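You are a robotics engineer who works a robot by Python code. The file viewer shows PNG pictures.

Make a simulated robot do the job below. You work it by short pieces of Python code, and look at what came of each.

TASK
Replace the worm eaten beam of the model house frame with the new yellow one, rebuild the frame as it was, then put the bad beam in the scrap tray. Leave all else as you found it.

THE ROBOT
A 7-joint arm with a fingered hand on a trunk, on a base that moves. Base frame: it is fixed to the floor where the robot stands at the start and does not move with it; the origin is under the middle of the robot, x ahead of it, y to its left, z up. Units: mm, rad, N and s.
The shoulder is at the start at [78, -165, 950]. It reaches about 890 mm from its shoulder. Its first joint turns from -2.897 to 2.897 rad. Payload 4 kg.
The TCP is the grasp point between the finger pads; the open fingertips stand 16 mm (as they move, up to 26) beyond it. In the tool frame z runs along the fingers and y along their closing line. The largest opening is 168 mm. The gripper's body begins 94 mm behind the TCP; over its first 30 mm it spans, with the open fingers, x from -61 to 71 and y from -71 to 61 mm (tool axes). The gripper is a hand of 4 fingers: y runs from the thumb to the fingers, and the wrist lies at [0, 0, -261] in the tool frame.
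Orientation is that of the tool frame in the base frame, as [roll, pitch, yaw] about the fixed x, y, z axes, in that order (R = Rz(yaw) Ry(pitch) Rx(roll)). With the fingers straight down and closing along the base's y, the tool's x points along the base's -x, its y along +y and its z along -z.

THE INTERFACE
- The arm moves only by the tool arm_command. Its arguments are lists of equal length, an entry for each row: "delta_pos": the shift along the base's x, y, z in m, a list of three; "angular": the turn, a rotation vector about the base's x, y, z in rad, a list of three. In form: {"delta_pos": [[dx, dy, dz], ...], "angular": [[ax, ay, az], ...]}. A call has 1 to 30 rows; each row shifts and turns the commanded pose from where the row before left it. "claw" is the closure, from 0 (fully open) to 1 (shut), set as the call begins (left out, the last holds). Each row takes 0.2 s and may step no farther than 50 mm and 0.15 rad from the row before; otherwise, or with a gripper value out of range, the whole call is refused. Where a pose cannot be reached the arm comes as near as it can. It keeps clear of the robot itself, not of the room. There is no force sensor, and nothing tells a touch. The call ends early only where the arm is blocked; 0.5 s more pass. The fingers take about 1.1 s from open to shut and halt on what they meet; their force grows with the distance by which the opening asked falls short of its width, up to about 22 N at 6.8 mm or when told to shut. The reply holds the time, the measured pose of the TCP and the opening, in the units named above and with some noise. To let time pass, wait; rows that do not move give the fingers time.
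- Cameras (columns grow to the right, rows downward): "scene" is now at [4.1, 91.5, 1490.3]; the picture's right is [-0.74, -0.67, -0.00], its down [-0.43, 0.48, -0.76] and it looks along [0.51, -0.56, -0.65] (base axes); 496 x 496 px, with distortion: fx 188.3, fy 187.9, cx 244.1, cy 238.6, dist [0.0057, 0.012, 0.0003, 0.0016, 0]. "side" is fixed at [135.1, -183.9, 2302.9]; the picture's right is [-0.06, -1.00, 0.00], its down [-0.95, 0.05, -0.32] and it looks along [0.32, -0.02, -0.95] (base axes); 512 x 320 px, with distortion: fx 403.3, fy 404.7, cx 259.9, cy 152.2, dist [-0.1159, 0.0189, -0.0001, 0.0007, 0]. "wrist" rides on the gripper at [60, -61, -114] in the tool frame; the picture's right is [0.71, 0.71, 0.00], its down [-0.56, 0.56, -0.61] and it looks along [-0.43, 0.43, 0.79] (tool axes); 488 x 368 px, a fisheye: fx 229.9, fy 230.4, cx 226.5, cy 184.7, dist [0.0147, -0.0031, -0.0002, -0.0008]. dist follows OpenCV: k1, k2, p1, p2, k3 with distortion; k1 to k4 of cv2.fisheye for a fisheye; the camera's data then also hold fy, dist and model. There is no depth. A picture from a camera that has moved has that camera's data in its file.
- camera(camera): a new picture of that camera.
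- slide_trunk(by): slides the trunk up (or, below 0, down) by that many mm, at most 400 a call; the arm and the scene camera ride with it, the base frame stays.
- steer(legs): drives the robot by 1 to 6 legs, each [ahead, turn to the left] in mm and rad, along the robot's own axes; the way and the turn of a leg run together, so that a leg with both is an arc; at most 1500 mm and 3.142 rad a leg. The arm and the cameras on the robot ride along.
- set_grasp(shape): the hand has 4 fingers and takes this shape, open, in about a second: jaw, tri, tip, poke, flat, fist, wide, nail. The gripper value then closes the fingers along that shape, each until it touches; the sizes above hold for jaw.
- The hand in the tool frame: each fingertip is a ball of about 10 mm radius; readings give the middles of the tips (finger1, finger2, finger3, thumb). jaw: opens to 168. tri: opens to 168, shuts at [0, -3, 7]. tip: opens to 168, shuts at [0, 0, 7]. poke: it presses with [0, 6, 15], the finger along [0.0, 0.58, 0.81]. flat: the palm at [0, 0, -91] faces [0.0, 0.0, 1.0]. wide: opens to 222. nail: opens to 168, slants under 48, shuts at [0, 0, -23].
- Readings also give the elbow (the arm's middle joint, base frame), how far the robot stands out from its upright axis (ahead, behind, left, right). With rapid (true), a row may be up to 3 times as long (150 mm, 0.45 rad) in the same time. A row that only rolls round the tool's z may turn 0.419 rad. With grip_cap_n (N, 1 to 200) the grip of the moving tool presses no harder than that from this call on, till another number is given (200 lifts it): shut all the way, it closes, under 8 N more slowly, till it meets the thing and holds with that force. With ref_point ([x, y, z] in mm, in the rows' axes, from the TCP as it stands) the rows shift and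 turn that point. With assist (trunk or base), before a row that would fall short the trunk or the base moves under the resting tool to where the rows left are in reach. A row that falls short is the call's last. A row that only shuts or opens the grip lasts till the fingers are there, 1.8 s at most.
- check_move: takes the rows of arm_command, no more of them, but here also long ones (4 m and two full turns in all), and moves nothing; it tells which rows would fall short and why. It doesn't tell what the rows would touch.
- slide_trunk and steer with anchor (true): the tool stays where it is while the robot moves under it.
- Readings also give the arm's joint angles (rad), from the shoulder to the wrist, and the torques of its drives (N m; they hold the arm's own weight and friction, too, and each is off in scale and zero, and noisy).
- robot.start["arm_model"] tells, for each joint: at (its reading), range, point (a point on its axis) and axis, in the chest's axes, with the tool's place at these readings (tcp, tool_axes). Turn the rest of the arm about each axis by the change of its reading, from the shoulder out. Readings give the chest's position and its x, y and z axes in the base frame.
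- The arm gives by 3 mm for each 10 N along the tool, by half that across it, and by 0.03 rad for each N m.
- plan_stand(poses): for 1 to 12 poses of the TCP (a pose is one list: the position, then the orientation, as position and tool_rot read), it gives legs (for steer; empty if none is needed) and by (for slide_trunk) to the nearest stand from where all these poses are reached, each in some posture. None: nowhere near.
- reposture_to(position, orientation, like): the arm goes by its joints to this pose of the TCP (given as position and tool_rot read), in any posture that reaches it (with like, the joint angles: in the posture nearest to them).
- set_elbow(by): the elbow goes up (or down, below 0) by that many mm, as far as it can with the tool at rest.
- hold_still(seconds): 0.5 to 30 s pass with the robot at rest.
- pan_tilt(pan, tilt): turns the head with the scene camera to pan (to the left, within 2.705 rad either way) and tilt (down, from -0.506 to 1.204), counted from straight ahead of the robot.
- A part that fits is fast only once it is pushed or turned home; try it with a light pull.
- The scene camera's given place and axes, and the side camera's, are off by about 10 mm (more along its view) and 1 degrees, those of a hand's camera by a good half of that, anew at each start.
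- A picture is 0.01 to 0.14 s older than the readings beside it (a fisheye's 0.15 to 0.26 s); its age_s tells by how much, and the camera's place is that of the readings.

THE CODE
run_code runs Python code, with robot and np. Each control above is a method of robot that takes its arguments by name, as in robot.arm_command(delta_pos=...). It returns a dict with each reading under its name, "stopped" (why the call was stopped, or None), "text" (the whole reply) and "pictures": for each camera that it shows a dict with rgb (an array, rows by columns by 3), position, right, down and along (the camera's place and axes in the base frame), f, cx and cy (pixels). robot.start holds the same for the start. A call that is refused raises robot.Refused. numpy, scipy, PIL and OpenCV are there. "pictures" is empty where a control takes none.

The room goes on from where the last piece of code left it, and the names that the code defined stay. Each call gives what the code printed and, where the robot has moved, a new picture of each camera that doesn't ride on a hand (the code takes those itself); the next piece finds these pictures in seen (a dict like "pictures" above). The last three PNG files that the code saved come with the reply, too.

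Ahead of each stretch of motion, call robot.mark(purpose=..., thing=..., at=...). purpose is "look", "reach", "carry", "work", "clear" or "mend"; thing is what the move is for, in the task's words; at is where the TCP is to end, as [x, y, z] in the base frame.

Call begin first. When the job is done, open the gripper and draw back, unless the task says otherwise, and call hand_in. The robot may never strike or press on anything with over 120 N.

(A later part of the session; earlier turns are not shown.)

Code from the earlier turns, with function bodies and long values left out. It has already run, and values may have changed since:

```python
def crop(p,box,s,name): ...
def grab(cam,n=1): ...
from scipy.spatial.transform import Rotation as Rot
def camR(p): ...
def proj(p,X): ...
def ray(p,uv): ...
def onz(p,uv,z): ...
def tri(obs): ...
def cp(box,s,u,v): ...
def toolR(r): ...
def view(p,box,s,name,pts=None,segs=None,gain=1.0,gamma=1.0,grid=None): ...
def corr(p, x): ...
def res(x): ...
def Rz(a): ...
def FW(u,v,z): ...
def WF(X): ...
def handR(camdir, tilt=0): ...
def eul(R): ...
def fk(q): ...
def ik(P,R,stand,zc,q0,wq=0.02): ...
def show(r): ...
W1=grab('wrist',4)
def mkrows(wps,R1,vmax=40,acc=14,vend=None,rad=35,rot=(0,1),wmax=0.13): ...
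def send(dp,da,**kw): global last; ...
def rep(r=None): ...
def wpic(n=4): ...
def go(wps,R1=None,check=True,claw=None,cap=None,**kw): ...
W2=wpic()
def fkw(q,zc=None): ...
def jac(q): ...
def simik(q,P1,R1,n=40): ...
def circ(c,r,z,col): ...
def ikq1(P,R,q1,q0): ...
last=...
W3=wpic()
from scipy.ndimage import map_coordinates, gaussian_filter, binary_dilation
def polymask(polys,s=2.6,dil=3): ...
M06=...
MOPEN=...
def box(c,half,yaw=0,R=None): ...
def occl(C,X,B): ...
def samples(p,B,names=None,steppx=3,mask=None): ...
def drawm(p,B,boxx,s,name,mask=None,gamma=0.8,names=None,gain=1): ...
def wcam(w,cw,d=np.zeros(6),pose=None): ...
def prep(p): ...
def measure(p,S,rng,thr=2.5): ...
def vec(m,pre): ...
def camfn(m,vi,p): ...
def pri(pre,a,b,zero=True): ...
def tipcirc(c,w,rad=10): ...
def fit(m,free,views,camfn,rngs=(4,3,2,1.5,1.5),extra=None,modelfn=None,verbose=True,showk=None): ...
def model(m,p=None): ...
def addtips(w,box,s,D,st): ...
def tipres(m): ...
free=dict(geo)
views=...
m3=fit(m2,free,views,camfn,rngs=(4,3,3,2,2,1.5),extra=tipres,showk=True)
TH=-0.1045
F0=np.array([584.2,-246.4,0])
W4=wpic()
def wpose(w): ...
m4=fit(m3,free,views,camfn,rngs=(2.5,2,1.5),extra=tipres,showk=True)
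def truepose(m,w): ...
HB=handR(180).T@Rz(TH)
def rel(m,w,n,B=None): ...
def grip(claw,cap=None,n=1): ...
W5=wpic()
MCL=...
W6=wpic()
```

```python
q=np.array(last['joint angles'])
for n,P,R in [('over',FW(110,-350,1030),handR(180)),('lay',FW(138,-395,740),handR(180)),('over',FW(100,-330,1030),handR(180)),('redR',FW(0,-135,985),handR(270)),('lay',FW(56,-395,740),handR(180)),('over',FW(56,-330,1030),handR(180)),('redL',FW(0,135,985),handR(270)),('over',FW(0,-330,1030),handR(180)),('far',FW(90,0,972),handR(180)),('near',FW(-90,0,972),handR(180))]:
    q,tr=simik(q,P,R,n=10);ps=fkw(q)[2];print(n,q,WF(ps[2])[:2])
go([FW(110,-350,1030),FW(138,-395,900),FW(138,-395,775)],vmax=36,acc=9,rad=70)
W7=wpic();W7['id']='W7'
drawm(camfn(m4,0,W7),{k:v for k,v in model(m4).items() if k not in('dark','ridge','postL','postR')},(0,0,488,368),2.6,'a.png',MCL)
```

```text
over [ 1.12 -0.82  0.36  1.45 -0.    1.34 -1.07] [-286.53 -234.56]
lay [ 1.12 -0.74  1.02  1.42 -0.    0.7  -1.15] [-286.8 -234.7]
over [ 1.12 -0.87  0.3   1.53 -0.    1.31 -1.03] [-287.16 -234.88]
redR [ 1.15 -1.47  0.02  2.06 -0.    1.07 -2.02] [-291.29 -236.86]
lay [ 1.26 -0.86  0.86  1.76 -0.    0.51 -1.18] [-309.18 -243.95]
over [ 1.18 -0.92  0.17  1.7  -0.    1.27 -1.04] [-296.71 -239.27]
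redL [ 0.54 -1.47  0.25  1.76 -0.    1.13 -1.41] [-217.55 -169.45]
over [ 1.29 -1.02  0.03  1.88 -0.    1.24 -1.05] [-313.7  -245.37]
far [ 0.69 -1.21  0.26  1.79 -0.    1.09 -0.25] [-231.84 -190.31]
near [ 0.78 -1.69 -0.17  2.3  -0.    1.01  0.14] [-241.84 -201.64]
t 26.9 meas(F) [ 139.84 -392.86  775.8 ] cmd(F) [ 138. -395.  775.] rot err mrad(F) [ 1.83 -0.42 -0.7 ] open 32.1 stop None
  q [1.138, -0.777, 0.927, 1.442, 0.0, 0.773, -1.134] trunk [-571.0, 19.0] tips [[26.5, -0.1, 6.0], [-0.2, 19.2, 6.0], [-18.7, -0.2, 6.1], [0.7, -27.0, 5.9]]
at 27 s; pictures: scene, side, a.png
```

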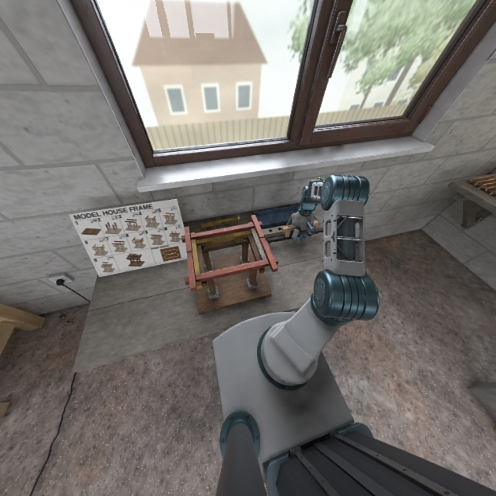

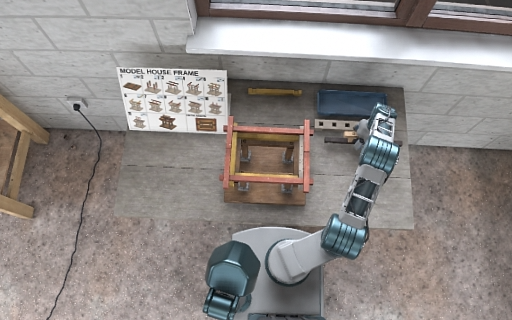

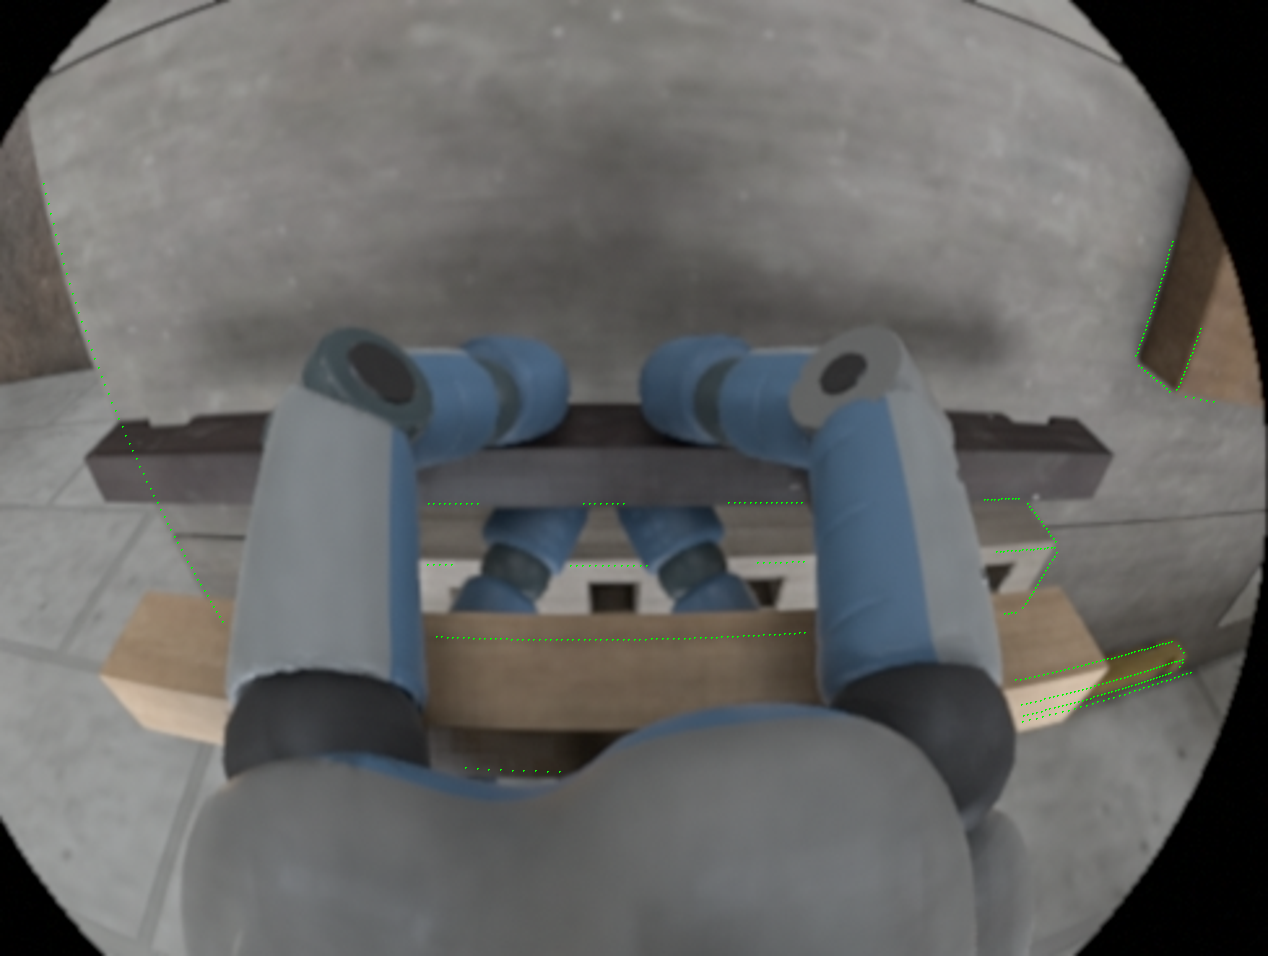

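```python
DIM={'dark':320,'redL':260,'redR':260,'redF':320,'redN':320,'yelR':230,'new':230}
ST={}   # state -> (kind, centre, R); the beam's long axis is its own y
_model1=model
def stpose(m,key,p=None):
    kind,c,R=ST[key];d=vec(m,key+'.')
    c=np.array(c,float)+d[:3];R=Rot.from_rotvec(d[3:]).as_matrix()@R
    if kind=='hand':
        P,Rt=truepose(m,p);Rh=Rt@HB;return P+Rh@c,Rh@R
    Rf=Rz(TH);return F0+Rf@c,Rf@R
def model(m,p=None):
    B=_model1(m)
    for n,key in (p or {}).get('st',{}).items():
        grp=['dark','ridge','postL','postR'] if n=='dark' else [n]
        for g in grp: B.pop(g,None)
        if key is None: continue
        c,R=stpose(m,key,p);B[n]=(c,np.array([9,DIM[n]/2,10.]),R)
        if n=='dark':
            B['ridge']=(c+R@[0,0,71.],np.array([9,95,11.]),R)
            for g,sg in(('postL',1),('postR',-1)): B[g]=(c+R@[0,sg*60,35.],np.array([8,8,25.]),R)
    return B
I3=np.eye(3)
ST['h5']=('hand',[0.8,0.3,-10.7],I3);ST['h6']=('hand',[0.8,0.3,-10.7],I3);ST['h7']=('hand',[0.8,0.3,-10.7],I3)
W5['st']={'dark':'h5'};W6['st']={'dark':'h6'};W7['st']={'dark':'h7'}
def seampts(m,w,u,mask,vr=(-600,600)):
    c=camfn(m,0,w);B=model(m,w);vs=np.arange(vr[0],vr[1],6.);X=np.array([FW(u,v,m['zt']+0.5) for v in vs]);uv=proj(c,X);uv2=proj(c,X+Rz(TH)@[0,1,0])
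    tg=uv2-uv;tg/=np.linalg.norm(tg,axis=1)[:,None];nr=np.c_[-tg[:,1],tg[:,0]];H,W=w['rgb'].shape[:2]
    ok=(uv[:,0]>8)&(uv[:,0]<W-8)&(uv[:,1]>6)&(uv[:,1]<H-8)&~occl(c['position'],X,B)
    ij=np.clip(np.round(uv).astype(int),0,[W-1,H-1]);ok&=~mask[ij[:,1],ij[:,0]]
    g=gaussian_filter(w['rgbf'].mean(2),0.6);ts=np.arange(-5,5.01,.25);out=[]
    for i in np.where(ok)[0]:
        Q=uv[i]+nr[i]*ts[:,None];pr=map_coordinates(g,[Q[:,1],Q[:,0]],order=1);d=pr[:-16]+pr[16:]-2*pr[8:-8];j=d.argmax()
        if d[j]>12 and 0<j<len(d)-1 and abs(pr[j]-pr[j+16])<0.6*d[j]: out.append(uv[i]+nr[i]*ts[8+j])
    return out
m5=dict(m4)
for w in (W5,W6,W7): free.update(pri('d%s_'%w['id'],0.5,0.001))
for k in('h5','h6','h7'): free.update(pri(k+'.',3,0.02))
NR=lambda m,w:[n for n in model(m,w) if n not in('ridge','postL','postR')]
views=views[:8]+[(w,MCL,1.,NR(m5,w)) for w in (W5,W6,W7)]
m5=fit(m5,free,views,camfn,rngs=(3,2,1.5),extra=tipres,showk=True)
for u in (11.5,221.5):
    for w,mk in ((W1,MOPEN),(W2,M06),(W3,M06),(W6,MCL),(W7,MCL)):
        s=seampts(m5,w,u,mk)
        if len(s)>3:
            c=camfn(m5,0,w);print(u,w['id'],len(s),[round(float(np.median([WF(onz(c,a,z))[0] for a in s])),2) for z in (710,715,720)])
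```

```text
x=584.75(0.58) y=-246.82(0.26) z=995.99(0.90) zr=1068.36(0.91) zb=742.61(0.99) Bu=247.37(0.31) Bv=319.93(0.46) zt=714.80(0.98) tu=115.85(0.41) tv=-0.41(0.46) Tu=629.03(0.71) Tv=1197.87(1.06) ku=220.46(0.73) kv=-360.87(0.95) Kh=29.77(0.80) Ku=41.80(0.55) Kv=329.37(2.30) nu=367.99(0.65) nv=-21.19(3.38) th=-105.90(1.10) new.a=11.15(7.91) table.a=-0.22(0.67) rack.a=0.54(2.31) tr0=1.32(0.41) tr1=0.03(0.64) tz0=0.57(0.91) tz1=-0.46(0.94) rt=11.76(0.23) cw0=-2.87(0.20) cw1=0.45(0.56) cw2=-2.02(0.90) cw3=11.14(0.52) cw4=-3.09(0.74) cw5=5.85(0.89) cs0=-3.24(2.50) cs1=0.52(1.98) cs2=12.51(1.73) cs3=6.97(1.30) cs4=11.27(1.69) cs5=-1.09(1.33) cc0=-1.53(1.33) cc1=-0.95(1.19) cc2=0.57(1.22) cc3=0.14(1.30) cc4=31.04(1.56) cc5=4.93(1.38) dW0_0=0.33(0.39) dW0_1=0.31(0.44) dW0_2=-0.11(0.39) dW0_3=0.49(0.64) dW0_4=0.18(0.64) dW0_5=0.93(0.63) dW1_0=0.23(0.40) dW1_1=-0.00(0.42) dW1_2=-0.08(0.39) dW1_3=-0.06(0.67) dW1_4=0.08(0.63) dW1_5=-0.07(0.66) dW2_0=-1.23(0.26) dW2_1=-0.61(0.25) dW2_2=-0.03(0.27) dW2_3=-1.47(0.58) dW2_4=3.66(0.60) dW2_5=0.39(0.57) dW3_0=0.65(0.24) dW3_1=-0.29(0.25) dW3_2=-0.31(0.23) dW3_3=0.48(0.57) dW3_4=-0.72(0.57) dW3_5=-0.02(0.56) dC0_0=-0.30(0.46) dC0_1=0.41(0.46) dC0_2=-0.11(0.47) dC0_3=-0.94(0.67) dC0_4=-0.66(0.68) dC0_5=0.03(0.73) dC1_0=0.30(0.46) dC1_1=-0.41(0.46) dC1_2=0.11(0.47) dC1_3=0.94(0.67) dC1_4=0.72(0.68) dC1_5=-0.02(0.73) dW4_0=-0.62(0.23) dW4_1=-0.10(0.23) dW4_2=1.37(0.21) dW4_3=0.04(0.58) dW4_4=-2.08(0.63) dW4_5=-0.83(0.58) hr=22.00(0.13) wr=18.50(0.16) wp=15.48(0.29) dW5_0=0.08(0.23) dW5_1=0.20(0.23) dW5_2=-0.22(0.21) dW5_3=0.28(0.65) dW5_4=-0.97(0.70) dW5_5=-0.35(0.61) dW6_0=-0.39(0.23) dW6_1=0.40(0.24) dW6_2=-0.23(0.22) dW6_3=0.06(0.67) dW6_4=-0.69(0.69) dW6_5=-0.59(0.66) dW7_0=0.68(0.40) dW7_1=0.05(0.38) dW7_2=-0.27(0.34) dW7_3=0.45(0.82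) dW7_4=-0.38(0.90) dW7_5=-0.25(0.92) h5.0=0.04(0.60) h5.1=-0.93(1.57) h5.2=0.73(0.96) h5.3=1.66(7.02) h5.4=19.98(8.39) h5.5=3.08(5.15) h6.0=-0.85(0.60) h6.1=-0.20(1.43) h6.2=1.81(0.96) h6.3=-8.20(6.30) h6.4=10.40(7.85) h6.5=-0.94(4.55) h7.0=-0.30(0.59) h7.1=-0.77(1.42) h7.2=1.37(0.95) h7.3=5.83(6.33) h7.4=20.78(8.05) h7.5=0.76(4.62)
n, median |e|: [(569, 0.24), (626, 0.27), (1197, 0.32), (1234, 0.16), (621, 0.16), (719, 0.17), (952, 0.23), (1467, 0.23), (1253, 0.25), (1171, 0.21), (339, 0.19), (46, 0.37)]
11.5 W1 52 [13.08, 10.84, 8.59]
11.5 W2 99 [12.3, 10.92, 9.53]
11.5 W3 53 [11.18, 10.13, 9.09]
11.5 W6 64 [11.5, 10.37, 9.24]
11.5 W7 5 [8.76, 10.0, 11.23]
221.5 W1 21 [223.26, 219.37, 215.49]
221.5 W3 7 [223.73, 220.71, 217.68]
221.5 W7 37 [223.59, 218.89, 214.19]
at 27 s; pictures: none, as the robot has not moved
```

```python
print(last['joint torques'])
go([FW(138,-395,734)],vmax=14,acc=7,vend=3)
print(last['joint torques'])
W8=wpic();W8['id']='W8'
view(W8,(0,60,488,320),2.6,'a.png',gamma=0.8)
```

```text
[0.24, 0.05, -18.19, -5.35, 0.07, 0.1, -0.06]
t 28.9 meas(F) [ 139.18 -394.23  736.8 ] cmd(F) [ 138. -395.  734.] rot err mrad(F) [ 1.83 -0.42 -0.7 ] open 32.7 stop None
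  q [1.121, -0.75, 1.025, 1.415, 0.0, 0.702, -1.141] trunk [-571.0, 19.0] tips [[26.5, -0.1, 6.0], [-0.2, 19.2, 6.0], [-19.0, 0.2, 5.7], [0.7, -27.0, 5.9]]
[0.4, 0.47, -16.71, -4.6, 0.25, -0.21, -0.05]
at 29 s; pictures: scene, side, a.png
```

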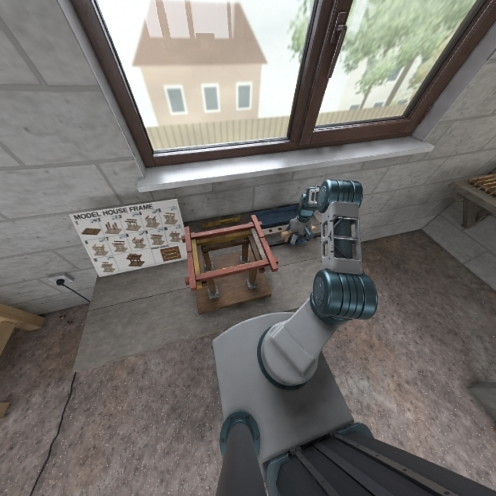

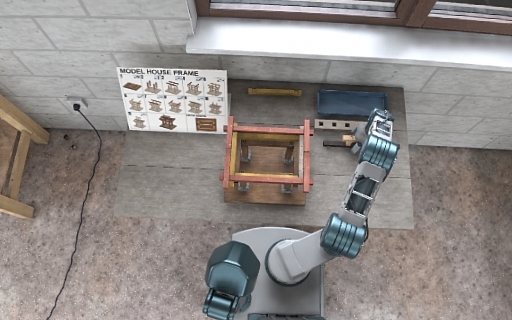

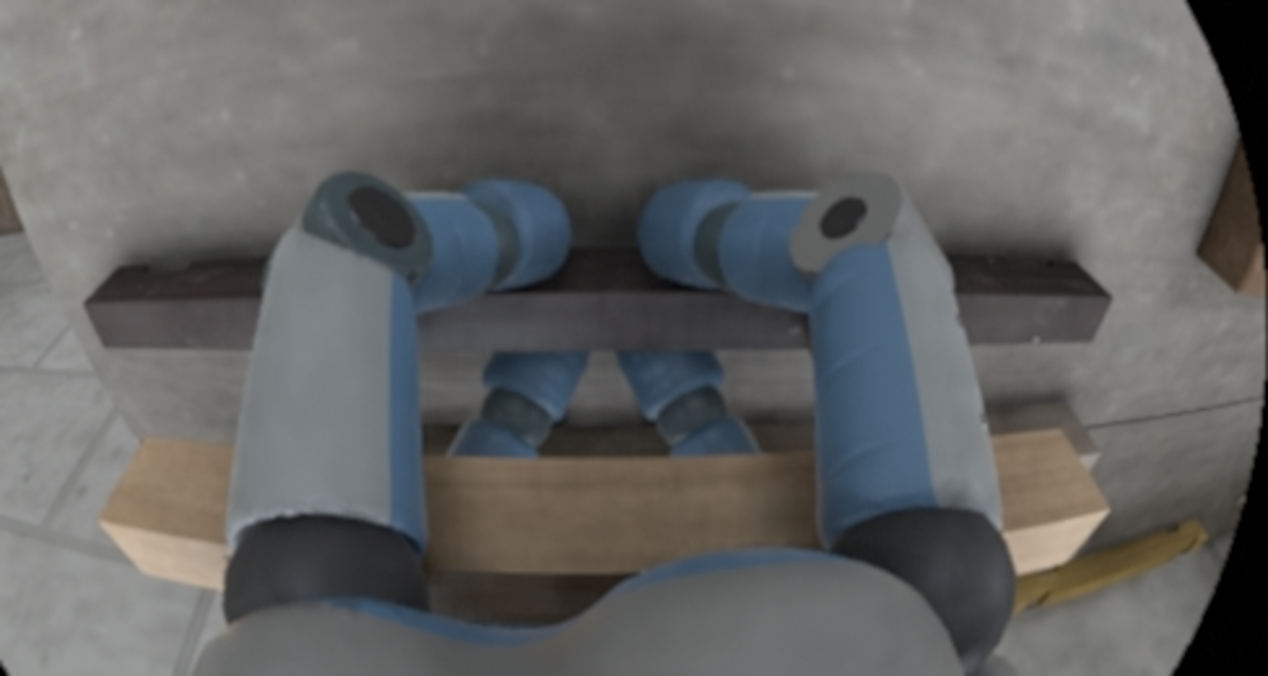

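```python
robot.mark(purpose="clear",thing="roof part (dark beam with posts and ridge)",at=[float(a) for a in FW(138,-395,860)])
grip(0.64)
W9=wpic();W9['id']='W9'
print(last['joint torques'])
view(W9,(0,0,488,368),2.6,'a.png',gamma=0.8)
```

```text
t 30.6 meas(F) [ 139.56 -393.99  737.2 ] cmd(F) [ 138. -395.  734.] rot err mrad(F) [-0.42  0.42 -0.69] open 57.4 stop None
  q [1.119, -0.752, 1.026, 1.414, 0.003, 0.7, -1.141] trunk [-571.0, 19.0] tips [[35.4, 0.3, 5.2], [0.4, 35.2, 4.7], [-34.9, -0.4, 5.7], [0.3, -35.5, 5.9]]
[-0.05, 0.43, -14.85, -3.74, 0.22, 0.19, -0.02]
at 31 s; pictures: scene, side, a.png
```

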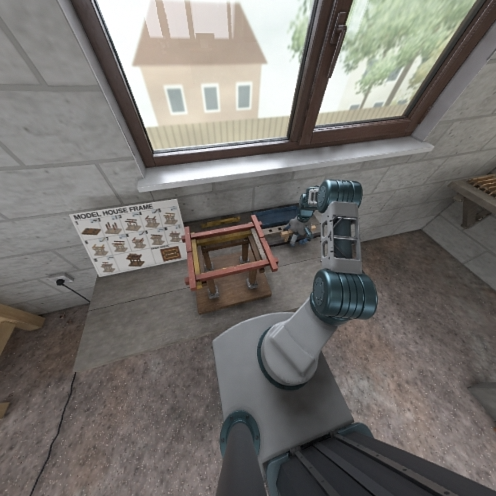

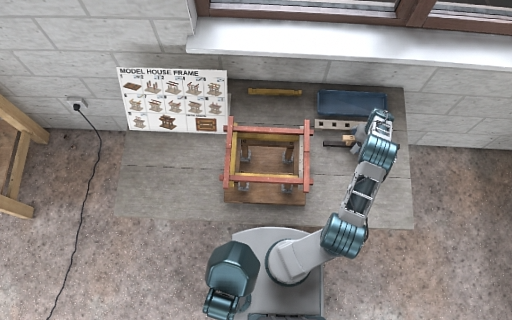

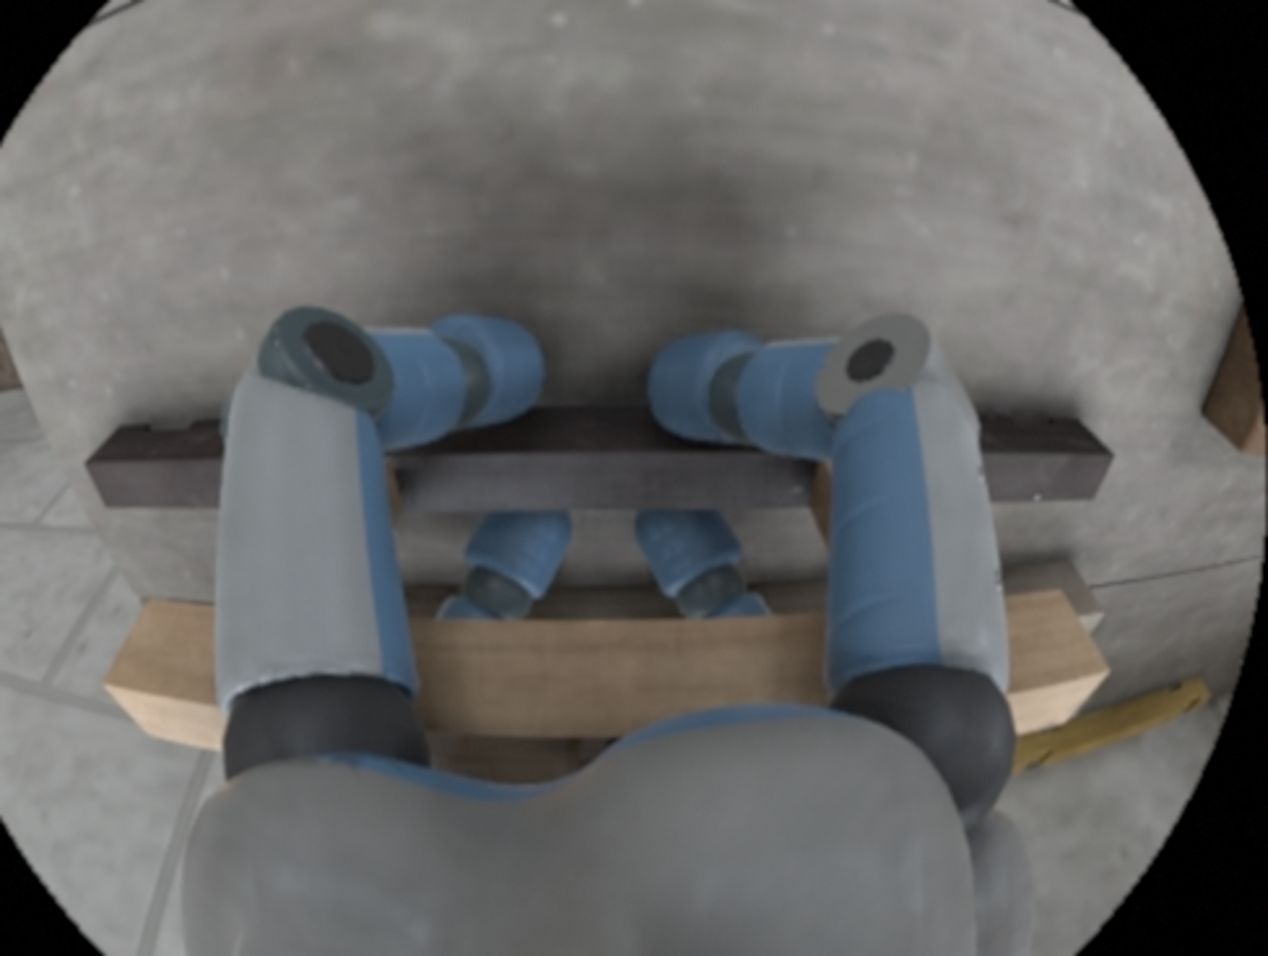

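```python
robot.mark(purpose="reach",thing="right red cross beam",at=[float(a) for a in FW(0,-135,989)])
go([FW(138,-395,930),FW(90,-320,1060),FW(0,-135,1060),FW(0,-135,1030)],handR(270),vmax=42,acc=12,rad=60,rot=(0.22,0.95))
W10=wpic();W10['id']='W10';W10['st']={'dark':None}
drawm(camfn(m5,0,W10),model(m5,W10),(0,0,488,368),2.6,'a.png',M06)
```

```text
t 35.0 meas(F) [   0.05 -135.63 1029.8 ] cmd(F) [  -0. -135. 1030.] rot err mrad(F) [-3.25  2.41 -0.3 ] open 60.1 stop None
  q [1.082, -1.403, -0.077, 1.986, 0.007, 1.234, -2.03] trunk [-571.0, 19.0] tips [[40.8, 0.5, 6.8], [-0.4, 39.4, 7.1], [-38.6, 1.0, 6.8], [0.3, -40.0, 6.7]]
at 35 s; pictures: scene, side, a.png
```

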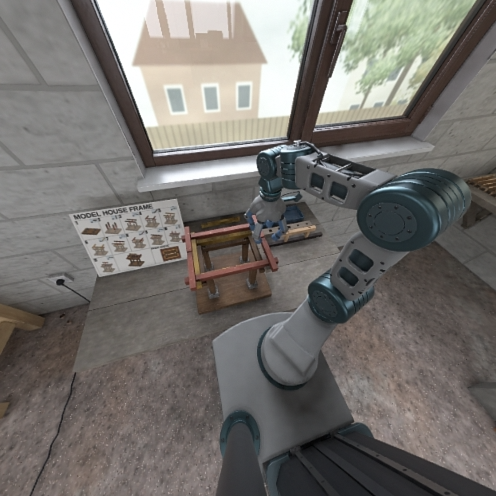

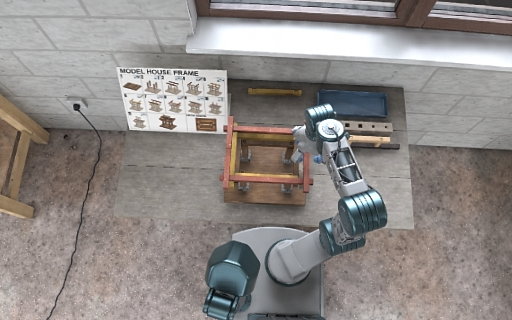

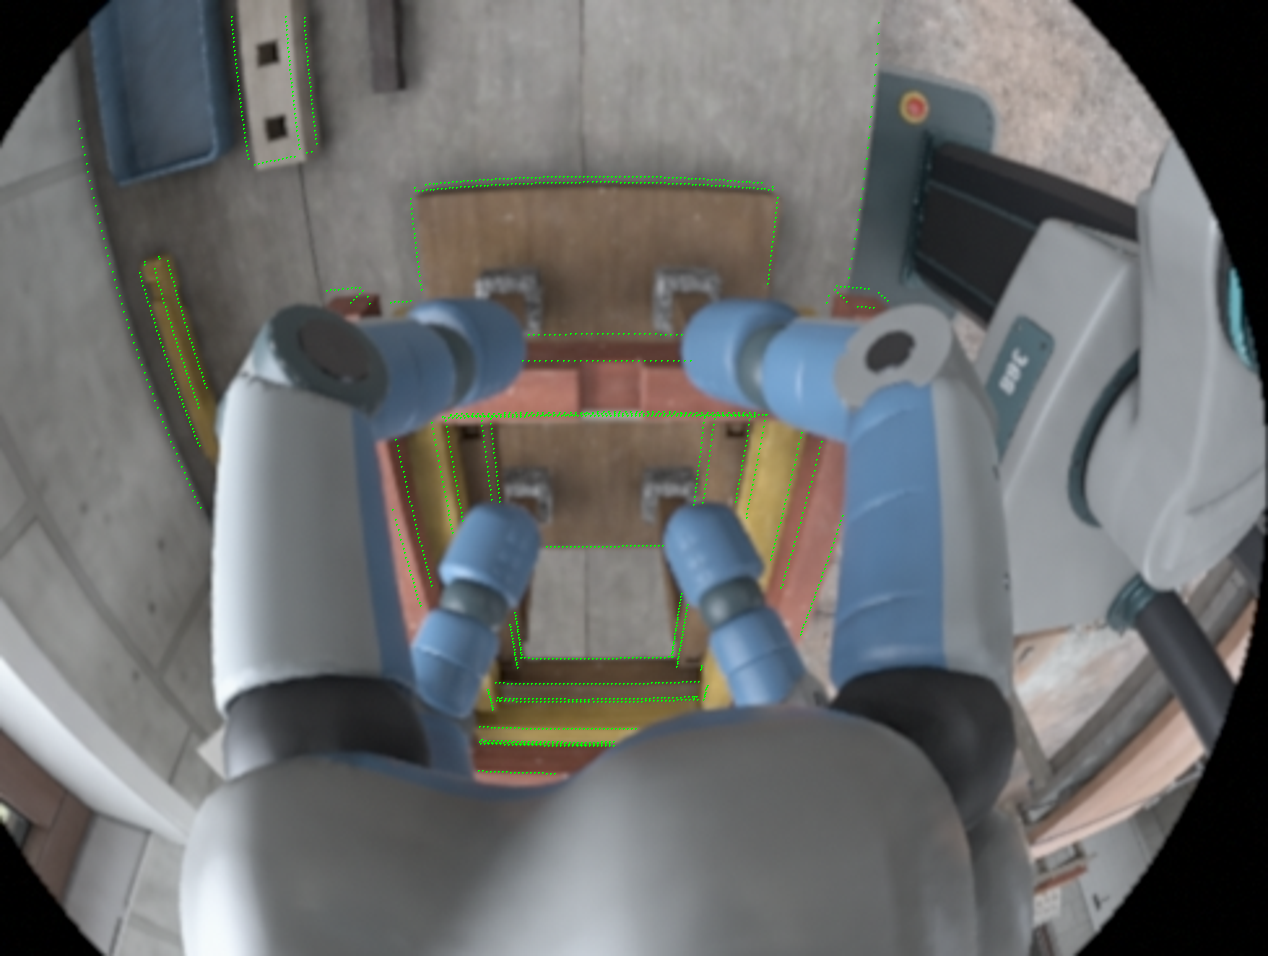

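```python
MHF=M06|polymask([[(410,300),(500,298),(527,340),(515,385),(450,415),(380,440),(370,330)],[(683,340),(715,298),(790,300),(850,330),(850,440),(750,410),(695,380)],[(440,560),(475,505),(520,503),(542,545),(505,620),(470,720),(415,680)],[(665,545),(690,503),(730,505),(765,570),(805,680),(725,705),(700,610)],[(1015,200),(1268,100),(1268,956),(1000,956)]])
free.update(pri('dW10_',0.6,0.001))
for k in ('tr0','tr1','tz0','tz1'): free[k]=(0,4)
for k in list(free):
    if k.startswith('dW') and int(k[-1])<3: free[k]=(0,0.6)
for k in ('dW0_','dW1_','dW2_'): free.update(pri(k,0.9,0.002))
views.append((W10,MHF,1.,None))
m6=fit(m5,free,views,camfn,rngs=(3,2,1.5),extra=tipres,showk=True)
print(rel(m6,W6,'dark',model(m6,W6)))
view(W10,(190,115,280,175),12,'a.png',gamma=0.8)
```

```text
x=581.69(0.45) y=-246.51(0.28) z=996.17(1.07) zr=1068.56(1.08) zb=743.11(1.14) Bu=247.39(0.31) Bv=319.22(0.37) zt=715.19(1.14) tu=115.25(0.36) tv=-0.32(0.46) Tu=628.27(0.66) Tv=1197.04(1.08) ku=220.31(0.53) kv=-360.39(0.96) Kh=29.07(0.56) Ku=41.11(0.45) Kv=330.26(2.04) nu=367.55(0.57) nv=-21.05(3.31) th=-105.16(1.23) new.a=8.48(6.34) table.a=0.34(0.68) rack.a=2.03(2.05) tr0=2.92(0.37) tr1=3.05(0.59) tz0=4.19(1.27) tz1=2.92(1.34) rt=12.24(0.23) cw0=-3.08(0.20) cw1=-1.69(0.73) cw2=-4.16(0.90) cw3=10.51(0.53) cw4=-1.95(0.85) cw5=5.77(1.00) cs0=-2.75(2.51) cs1=2.20(1.90) cs2=12.33(1.79) cs3=6.10(1.25) cs4=10.86(1.69) cs5=-1.92(1.42) cc0=-0.09(1.33) cc1=0.54(1.27) cc2=-1.16(1.23) cc3=-0.20(1.29) cc4=30.88(1.59) cc5=3.92(1.43) dW0_0=0.14(0.55) dW0_1=0.97(0.71) dW0_2=-0.18(0.58) dW0_3=1.57(1.03) dW0_4=1.66(1.10) dW0_5=2.93(0.97) dW1_0=0.26(0.61) dW1_1=0.91(0.67) dW1_2=-0.50(0.57) dW1_3=1.00(1.18) dW1_4=1.03(1.03) dW1_5=1.09(1.09) dW2_0=-0.38(0.34) dW2_1=-0.53(0.32) dW2_2=0.04(0.32) dW2_3=-3.07(0.76)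 dW2_4=8.23(0.83) dW2_5=1.57(0.75) dW3_0=0.50(0.28) dW3_1=-0.35(0.29) dW3_2=-0.56(0.26) dW3_3=0.19(0.59) dW3_4=-0.10(0.58) dW3_5=-0.06(0.57) dC0_0=-0.10(0.46) dC0_1=0.23(0.46) dC0_2=-0.08(0.47) dC0_3=-0.56(0.67) dC0_4=-0.26(0.67) dC0_5=-0.00(0.73) dC1_0=0.10(0.46) dC1_1=-0.23(0.46) dC1_2=0.08(0.47) dC1_3=0.56(0.67) dC1_4=0.33(0.67) dC1_5=0.01(0.73) dW4_0=-0.77(0.27) dW4_1=-0.10(0.27) dW4_2=1.15(0.24) dW4_3=-0.38(0.60) dW4_4=-1.66(0.63) dW4_5=-0.76(0.59) hr=22.01(0.13) wr=18.51(0.16) wp=15.48(0.28) dW5_0=-0.07(0.27) dW5_1=0.16(0.27) dW5_2=-0.46(0.24) dW5_3=0.02(0.67) dW5_4=-0.53(0.70) dW5_5=-0.42(0.61) dW6_0=-0.56(0.27) dW6_1=0.37(0.28) dW6_2=-0.46(0.25) dW6_3=-0.27(0.68) dW6_4=-0.38(0.69) dW6_5=-0.59(0.67) dW7_0=0.58(0.47) dW7_1=0.34(0.42) dW7_2=-0.50(0.37) dW7_3=0.21(0.83) dW7_4=0.06(0.90) dW7_5=0.01(0.92) h5.0=-2.83(0.50) h5.1=-0.87(1.58) h5.2=1.07(1.12) h5.3=2.35(7.02) h5.4=19.36(8.41) h5.5=3.73(5.18) h6.0=-3.44(0.50) h6.1=0.45(1.45) h6.2=1.75(1.12) h6.3=-7.12(6.36) h6.4=9.40(7.95) h6.5=0.01(4.65) h7.0=-3.19(0.49) h7.1=-0.74(1.42) h7.2=1.75(1.11) h7.3=6.42(6.34) h7.4=20.12(8.07) h7.5=1.36(4.67) dW10_0=0.16(0.42) dW10_1=-1.11(0.45) dW10_2=1.19(0.29) dW10_3=-0.87(0.69) dW10_4=0.09(0.75) dW10_5=0.51(0.82)
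n, median |e|: [(570, 0.22), (632, 0.28), (1194, 0.23), (1240, 0.16), (619, 0.16), (717, 0.17), (957, 0.22), (1469, 0.23), (1256, 0.25), (1178, 0.21), (347, 0.18), (774, 0.27), (46, 0.35)]
(array([-2.64,  0.75, -8.95]), array([-7.12,  9.4 ,  0.01]))
at 35 s; pictures: a.png
```

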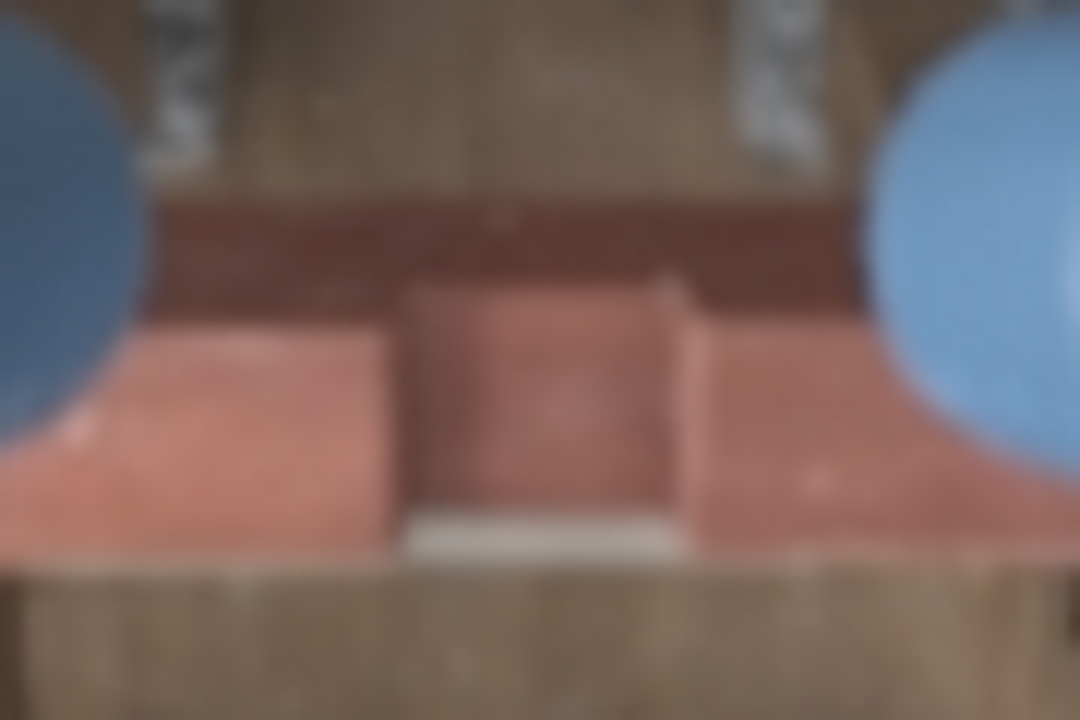

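```python
TH=-0.1052;F0=np.array([581.7,-246.5,0]);M=dict(m6)
HB=handR(180).T@Rz(TH)
ZT=M['zt'];ZD=M['z'];GZ=5.0
def qfit(w,mask,states={},names=None,extra_free={},rngs=(3,2,1.5),sig=0.5,dp=(0.8,0.0015),verbose=False):
    global M
    fr=pri('d%s_'%w['id'],*dp)
    for k,(a,b) in states.items(): fr.update(pri(k+'.',a,b))
    fr.update(extra_free)
    M=fit(M,fr,[(w,mask,sig,names or NR(M,w))],camfn,rngs=rngs,verbose=verbose,showk=True)
    P,R=truepose(M,w)
    print(w['id'],'true-cmd (F)',Rz(-TH)@(P-w['cmd'][0]),Rz(-TH)@Rot.from_matrix(R@w['cmd'][1].T).as_rotvec()*1000)
NW=[10];GONE={'dark':None}
def snap(st={},n=4):
    w=wpic(n);NW[0]+=1;w['id']='W%d'%NW[0];w['st']=dict(GONE);w['st'].update(st);PICS[w['id']]=w;return w
PICS={}
go([FW(0,-135,ZD-12+GZ)],handR(270),vmax=14,acc=7,vend=5)
w=snap()
qfit(w,MHF,extra_free={'redR.v':(0,0.7),'redR.a':(0,4),'redR.u':(0,0.5)},verbose=True)
print(rel(M,w,'redR',model(M,w)))
drawm(camfn(M,0,w),model(M,w),(0,0,488,368),2.6,'a.png',MHF)
```

```text
t 36.7 meas(F) [  -0.06 -133.75  990.3 ] cmd(F) [  -0.   -135.    989.17] rot err mrad(F) [-2.54  1.7   0.4 ] open 60.1 stop None
  q [1.093, -1.421, -0.038, 2.087, 0.003, 1.093, -2.019] trunk [-571.0, 19.0] tips [[40.8, 0.5, 6.8], [-0.4, 39.4, 7.1], [-38.6, 1.0, 6.8], [0.3, -40.0, 6.7]]
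dW11_0=-0.92(0.13) dW11_1=0.27(0.23) dW11_2=-0.33(0.14) dW11_3=-0.32(0.79) dW11_4=0.60(0.43) dW11_5=0.30(0.60) redR.v=0.02(0.26) redR.a=1.79(1.28) redR.u=0.22(0.31)
n, median |e|: [(580, 0.22)]
W11 true-cmd (F) [-1.02  0.4   0.02] [-1.85  0.93  0.65]
(array([ -0.37,  -1.25, -15.02]), array([    0.73,    -2.18, -1569.61]))
at 37 s; pictures: scene, side, a.png
```

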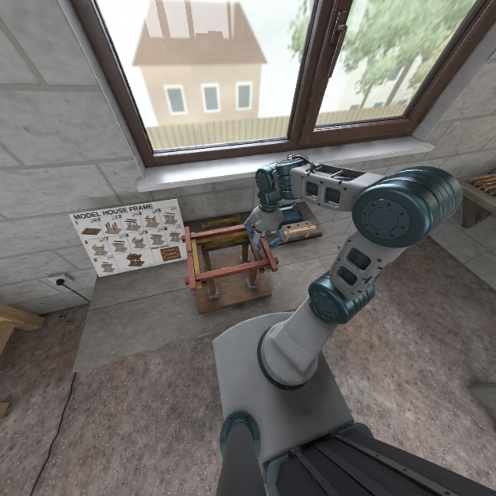

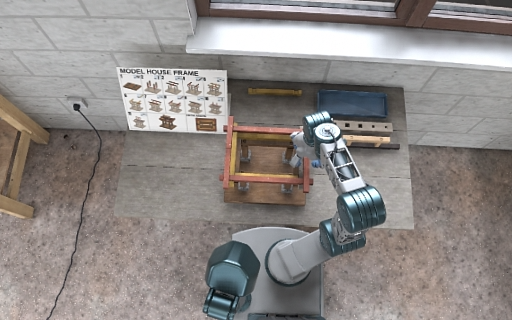

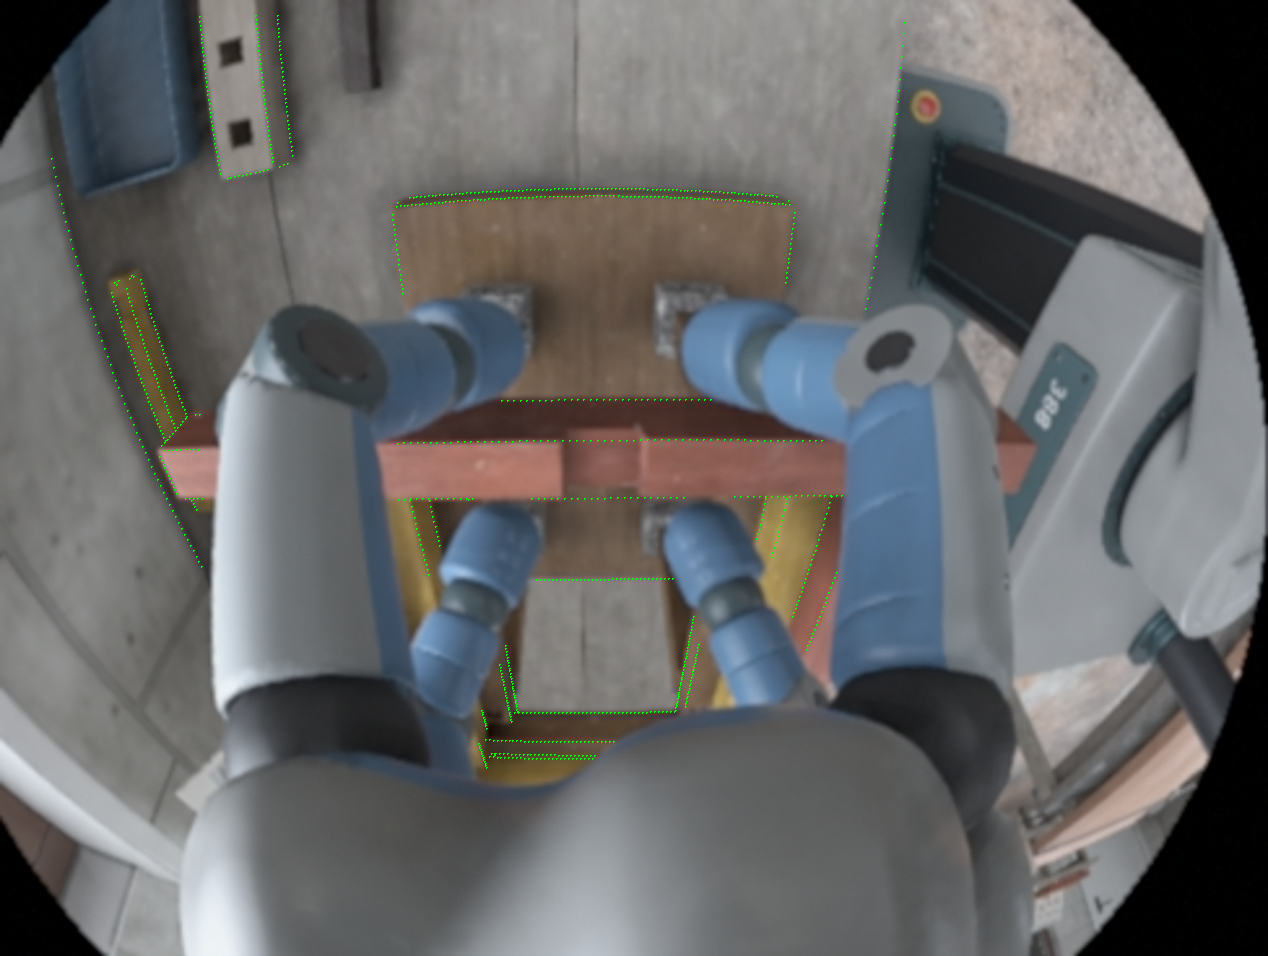

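```python
grip(1.0,8)
robot.mark(purpose="carry",thing="right red cross beam",at=[float(a) for a in FW(56,-395,741)])
go([FW(0,-135,1020)],vmax=10,acc=4,vend=8)
ST['hR']=('hand',[-0.4,-1.2,-15],I3)
w=snap({'redR':'hR'})
MCL2=MCL|polymask([[(1030,200),(1268,100),(1268,956),(1060,956),(1060,480)]])
qfit(w,MCL2,{'hR':(2,0.02)},verbose=True)
drawm(camfn(M,0,w),model(M,w),(0,0,488,368),2.6,'a.png',MCL2)
view(w,(50,130,420,210),3.5,'b.png',gamma=0.8)
```

```text
t 38.5 meas(F) [  -0.02 -134.04  989.9 ] cmd(F) [  -0.   -135.    989.17] rot err mrad(F) [-2.54  1.7   0.4 ] open 27.5 stop None
  q [1.093, -1.419, -0.038, 2.087, 0.003, 1.093, -2.021] trunk [-571.0, 19.0] tips [[22.1, -0.6, 5.7], [-0.4, 24.1, 5.5], [-23.6, 0.6, 6.4], [0.1, -22.6, 6.1]]
t 39.8 meas(F) [  -0.24 -134.87 1020.3 ] cmd(F) [  -0. -135. 1020.] rot err mrad(F) [-2.54  1.7   0.4 ] open 27.6 stop None
  q [1.077, -1.401, -0.084, 2.026, 0.003, 1.199, -2.025] trunk [-571.0, 19.0] tips [[22.1, -0.6, 5.7], [-0.3, 23.6, 6.3], [-23.6, -0.8, 5.8], [0.1, -22.6, 6.1]]
dW12_0=-0.67(0.15) dW12_1=0.40(0.14) dW12_2=-2.64(0.14) dW12_3=-0.14(0.53) dW12_4=0.07(0.46) dW12_5=0.36(0.61) hR.0=0.42(0.16) hR.1=1.32(0.89) hR.2=1.38(0.20) hR.3=1.86(6.57) hR.4=15.65(6.85) hR.5=-1.10(4.70)
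n, median |e|: [(713, 0.24)]
W12 true-cmd (F) [-0.84  0.09 -2.74] [-1.51  0.51  0.59]
at 40 s; pictures: scene, side, a.png, b.png
```

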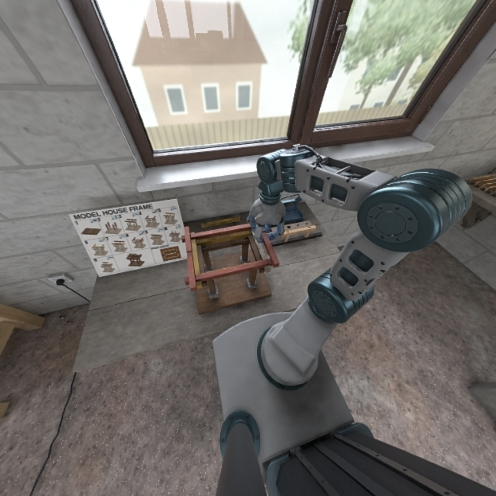

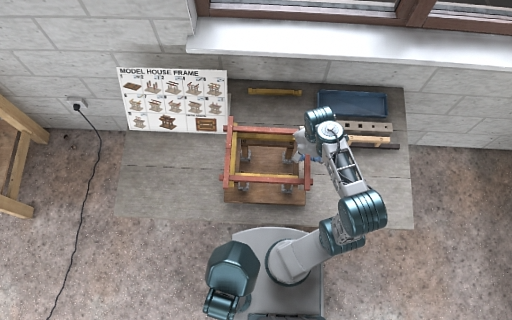

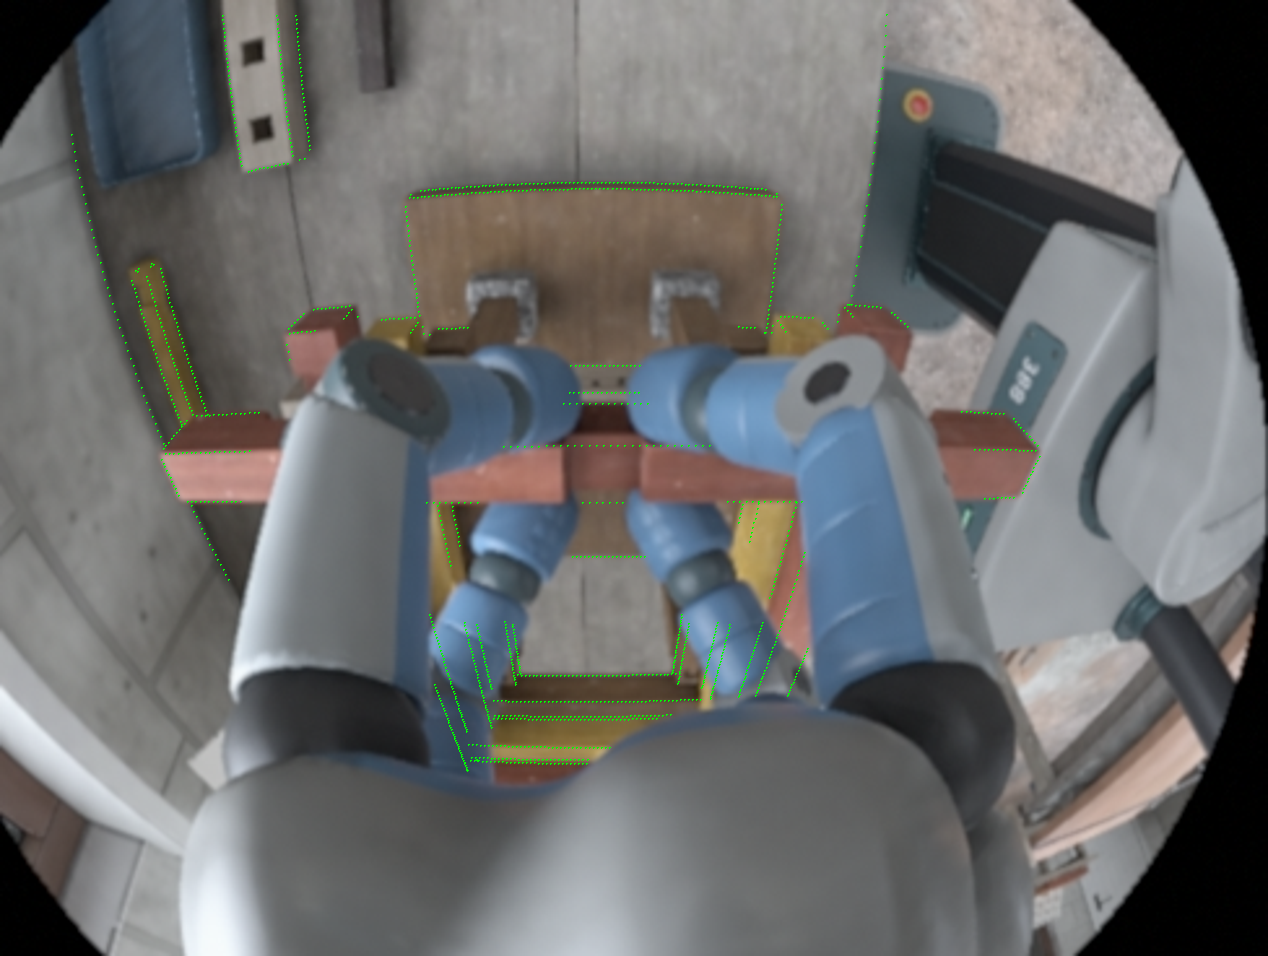

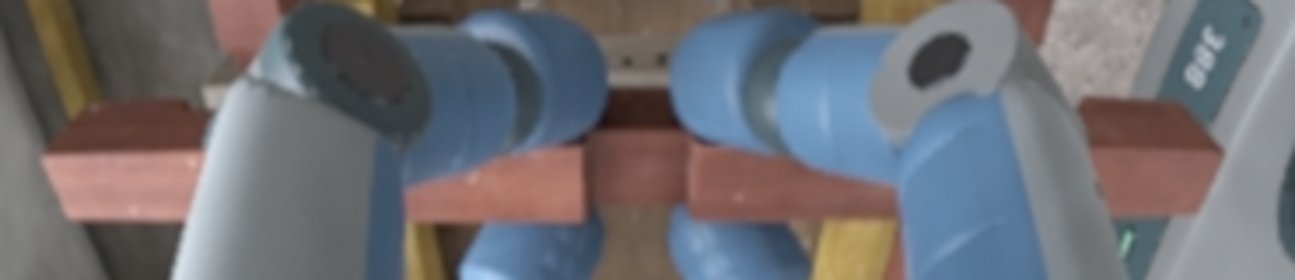

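```python
MCL=polymask([[(230,690),(262,520),(290,410),(315,370),(345,338),(390,342),(420,362),(470,360),(500,345),(550,350),(578,385),(578,415),(550,440),(480,455),(432,475),(427,690),(432,760),(470,780),(520,788),(580,775),(640,735),(720,703),(825,705),(810,640),(800,475),(720,452),(650,437),(628,400),(640,365),(680,345),(730,345),(745,362),(800,360),(845,335),(880,342),(930,420),(970,540),(1002,680),(1015,760),(1040,956),(180,956),(190,830),(225,770)],
 [(490,508),(578,508),(555,570),(530,600),(500,690),(492,785),(425,760),(428,640),(470,570),(472,535)],[(628,508),(720,508),(735,560),(770,620),(810,670),(810,705),(740,705),(690,640),(665,580),(635,540)]],dil=2)
MCL2=MCL|polymask([[(1050,200),(1268,100),(1268,956),(1060,956),(1060,480)]])
def go(wps,R1=None,check=True,claw=None,cap=None,still=0,**kw):
    dp,da=mkrows(wps,R1,**kw)
    if still: dp=np.r_[dp,np.zeros((still,3))];da=np.r_[da,np.zeros((still,3))]
    if check:
        c=robot.check_move(delta_pos=dp[:30].tolist(),angular=da[:30].tolist())
        if 'every row is in reach' not in c['text']: print('check:',c['text']); raise RuntimeError('short')
    k={}
    if claw is not None: k['claw']=claw
    if cap is not None: k['grip_cap_n']=cap
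    r=send(dp,da,**k); print(len(dp),'rows');rep(r);print('  tq',r['joint torques']); return r
go([FW(56,-395,1020),FW(56,-395,739)],handR(180),vmax=40,acc=12,vend=5,rad=90,rot=(0.02,0.62))
w=snap({'redR':'hR'})
view(w,(0,0,488,368),2.6,'a.png',gamma=0.8)
```

```text
26 rows
t 45.5 meas(F) [  57.94 -395.4   741.1 ] cmd(F) [  56. -395.  739.] rot err mrad(F) [-3.25 -2.41  1.  ] open 27.2 stop None
  q [1.309, -0.915, 0.866, 1.745, 0.0, 0.527, -1.171] trunk [-571.0, 19.0] tips [[22.1, -0.6, 5.7], [-0.3, 23.6, 6.3], [-23.6, -0.8, 5.8], [0.1, -22.6, 6.1]]
  tq [0.09, 0.01, -14.08, -3.12, 0.04, 0.01, -0.04]
at 46 s; pictures: scene, side, a.png
```

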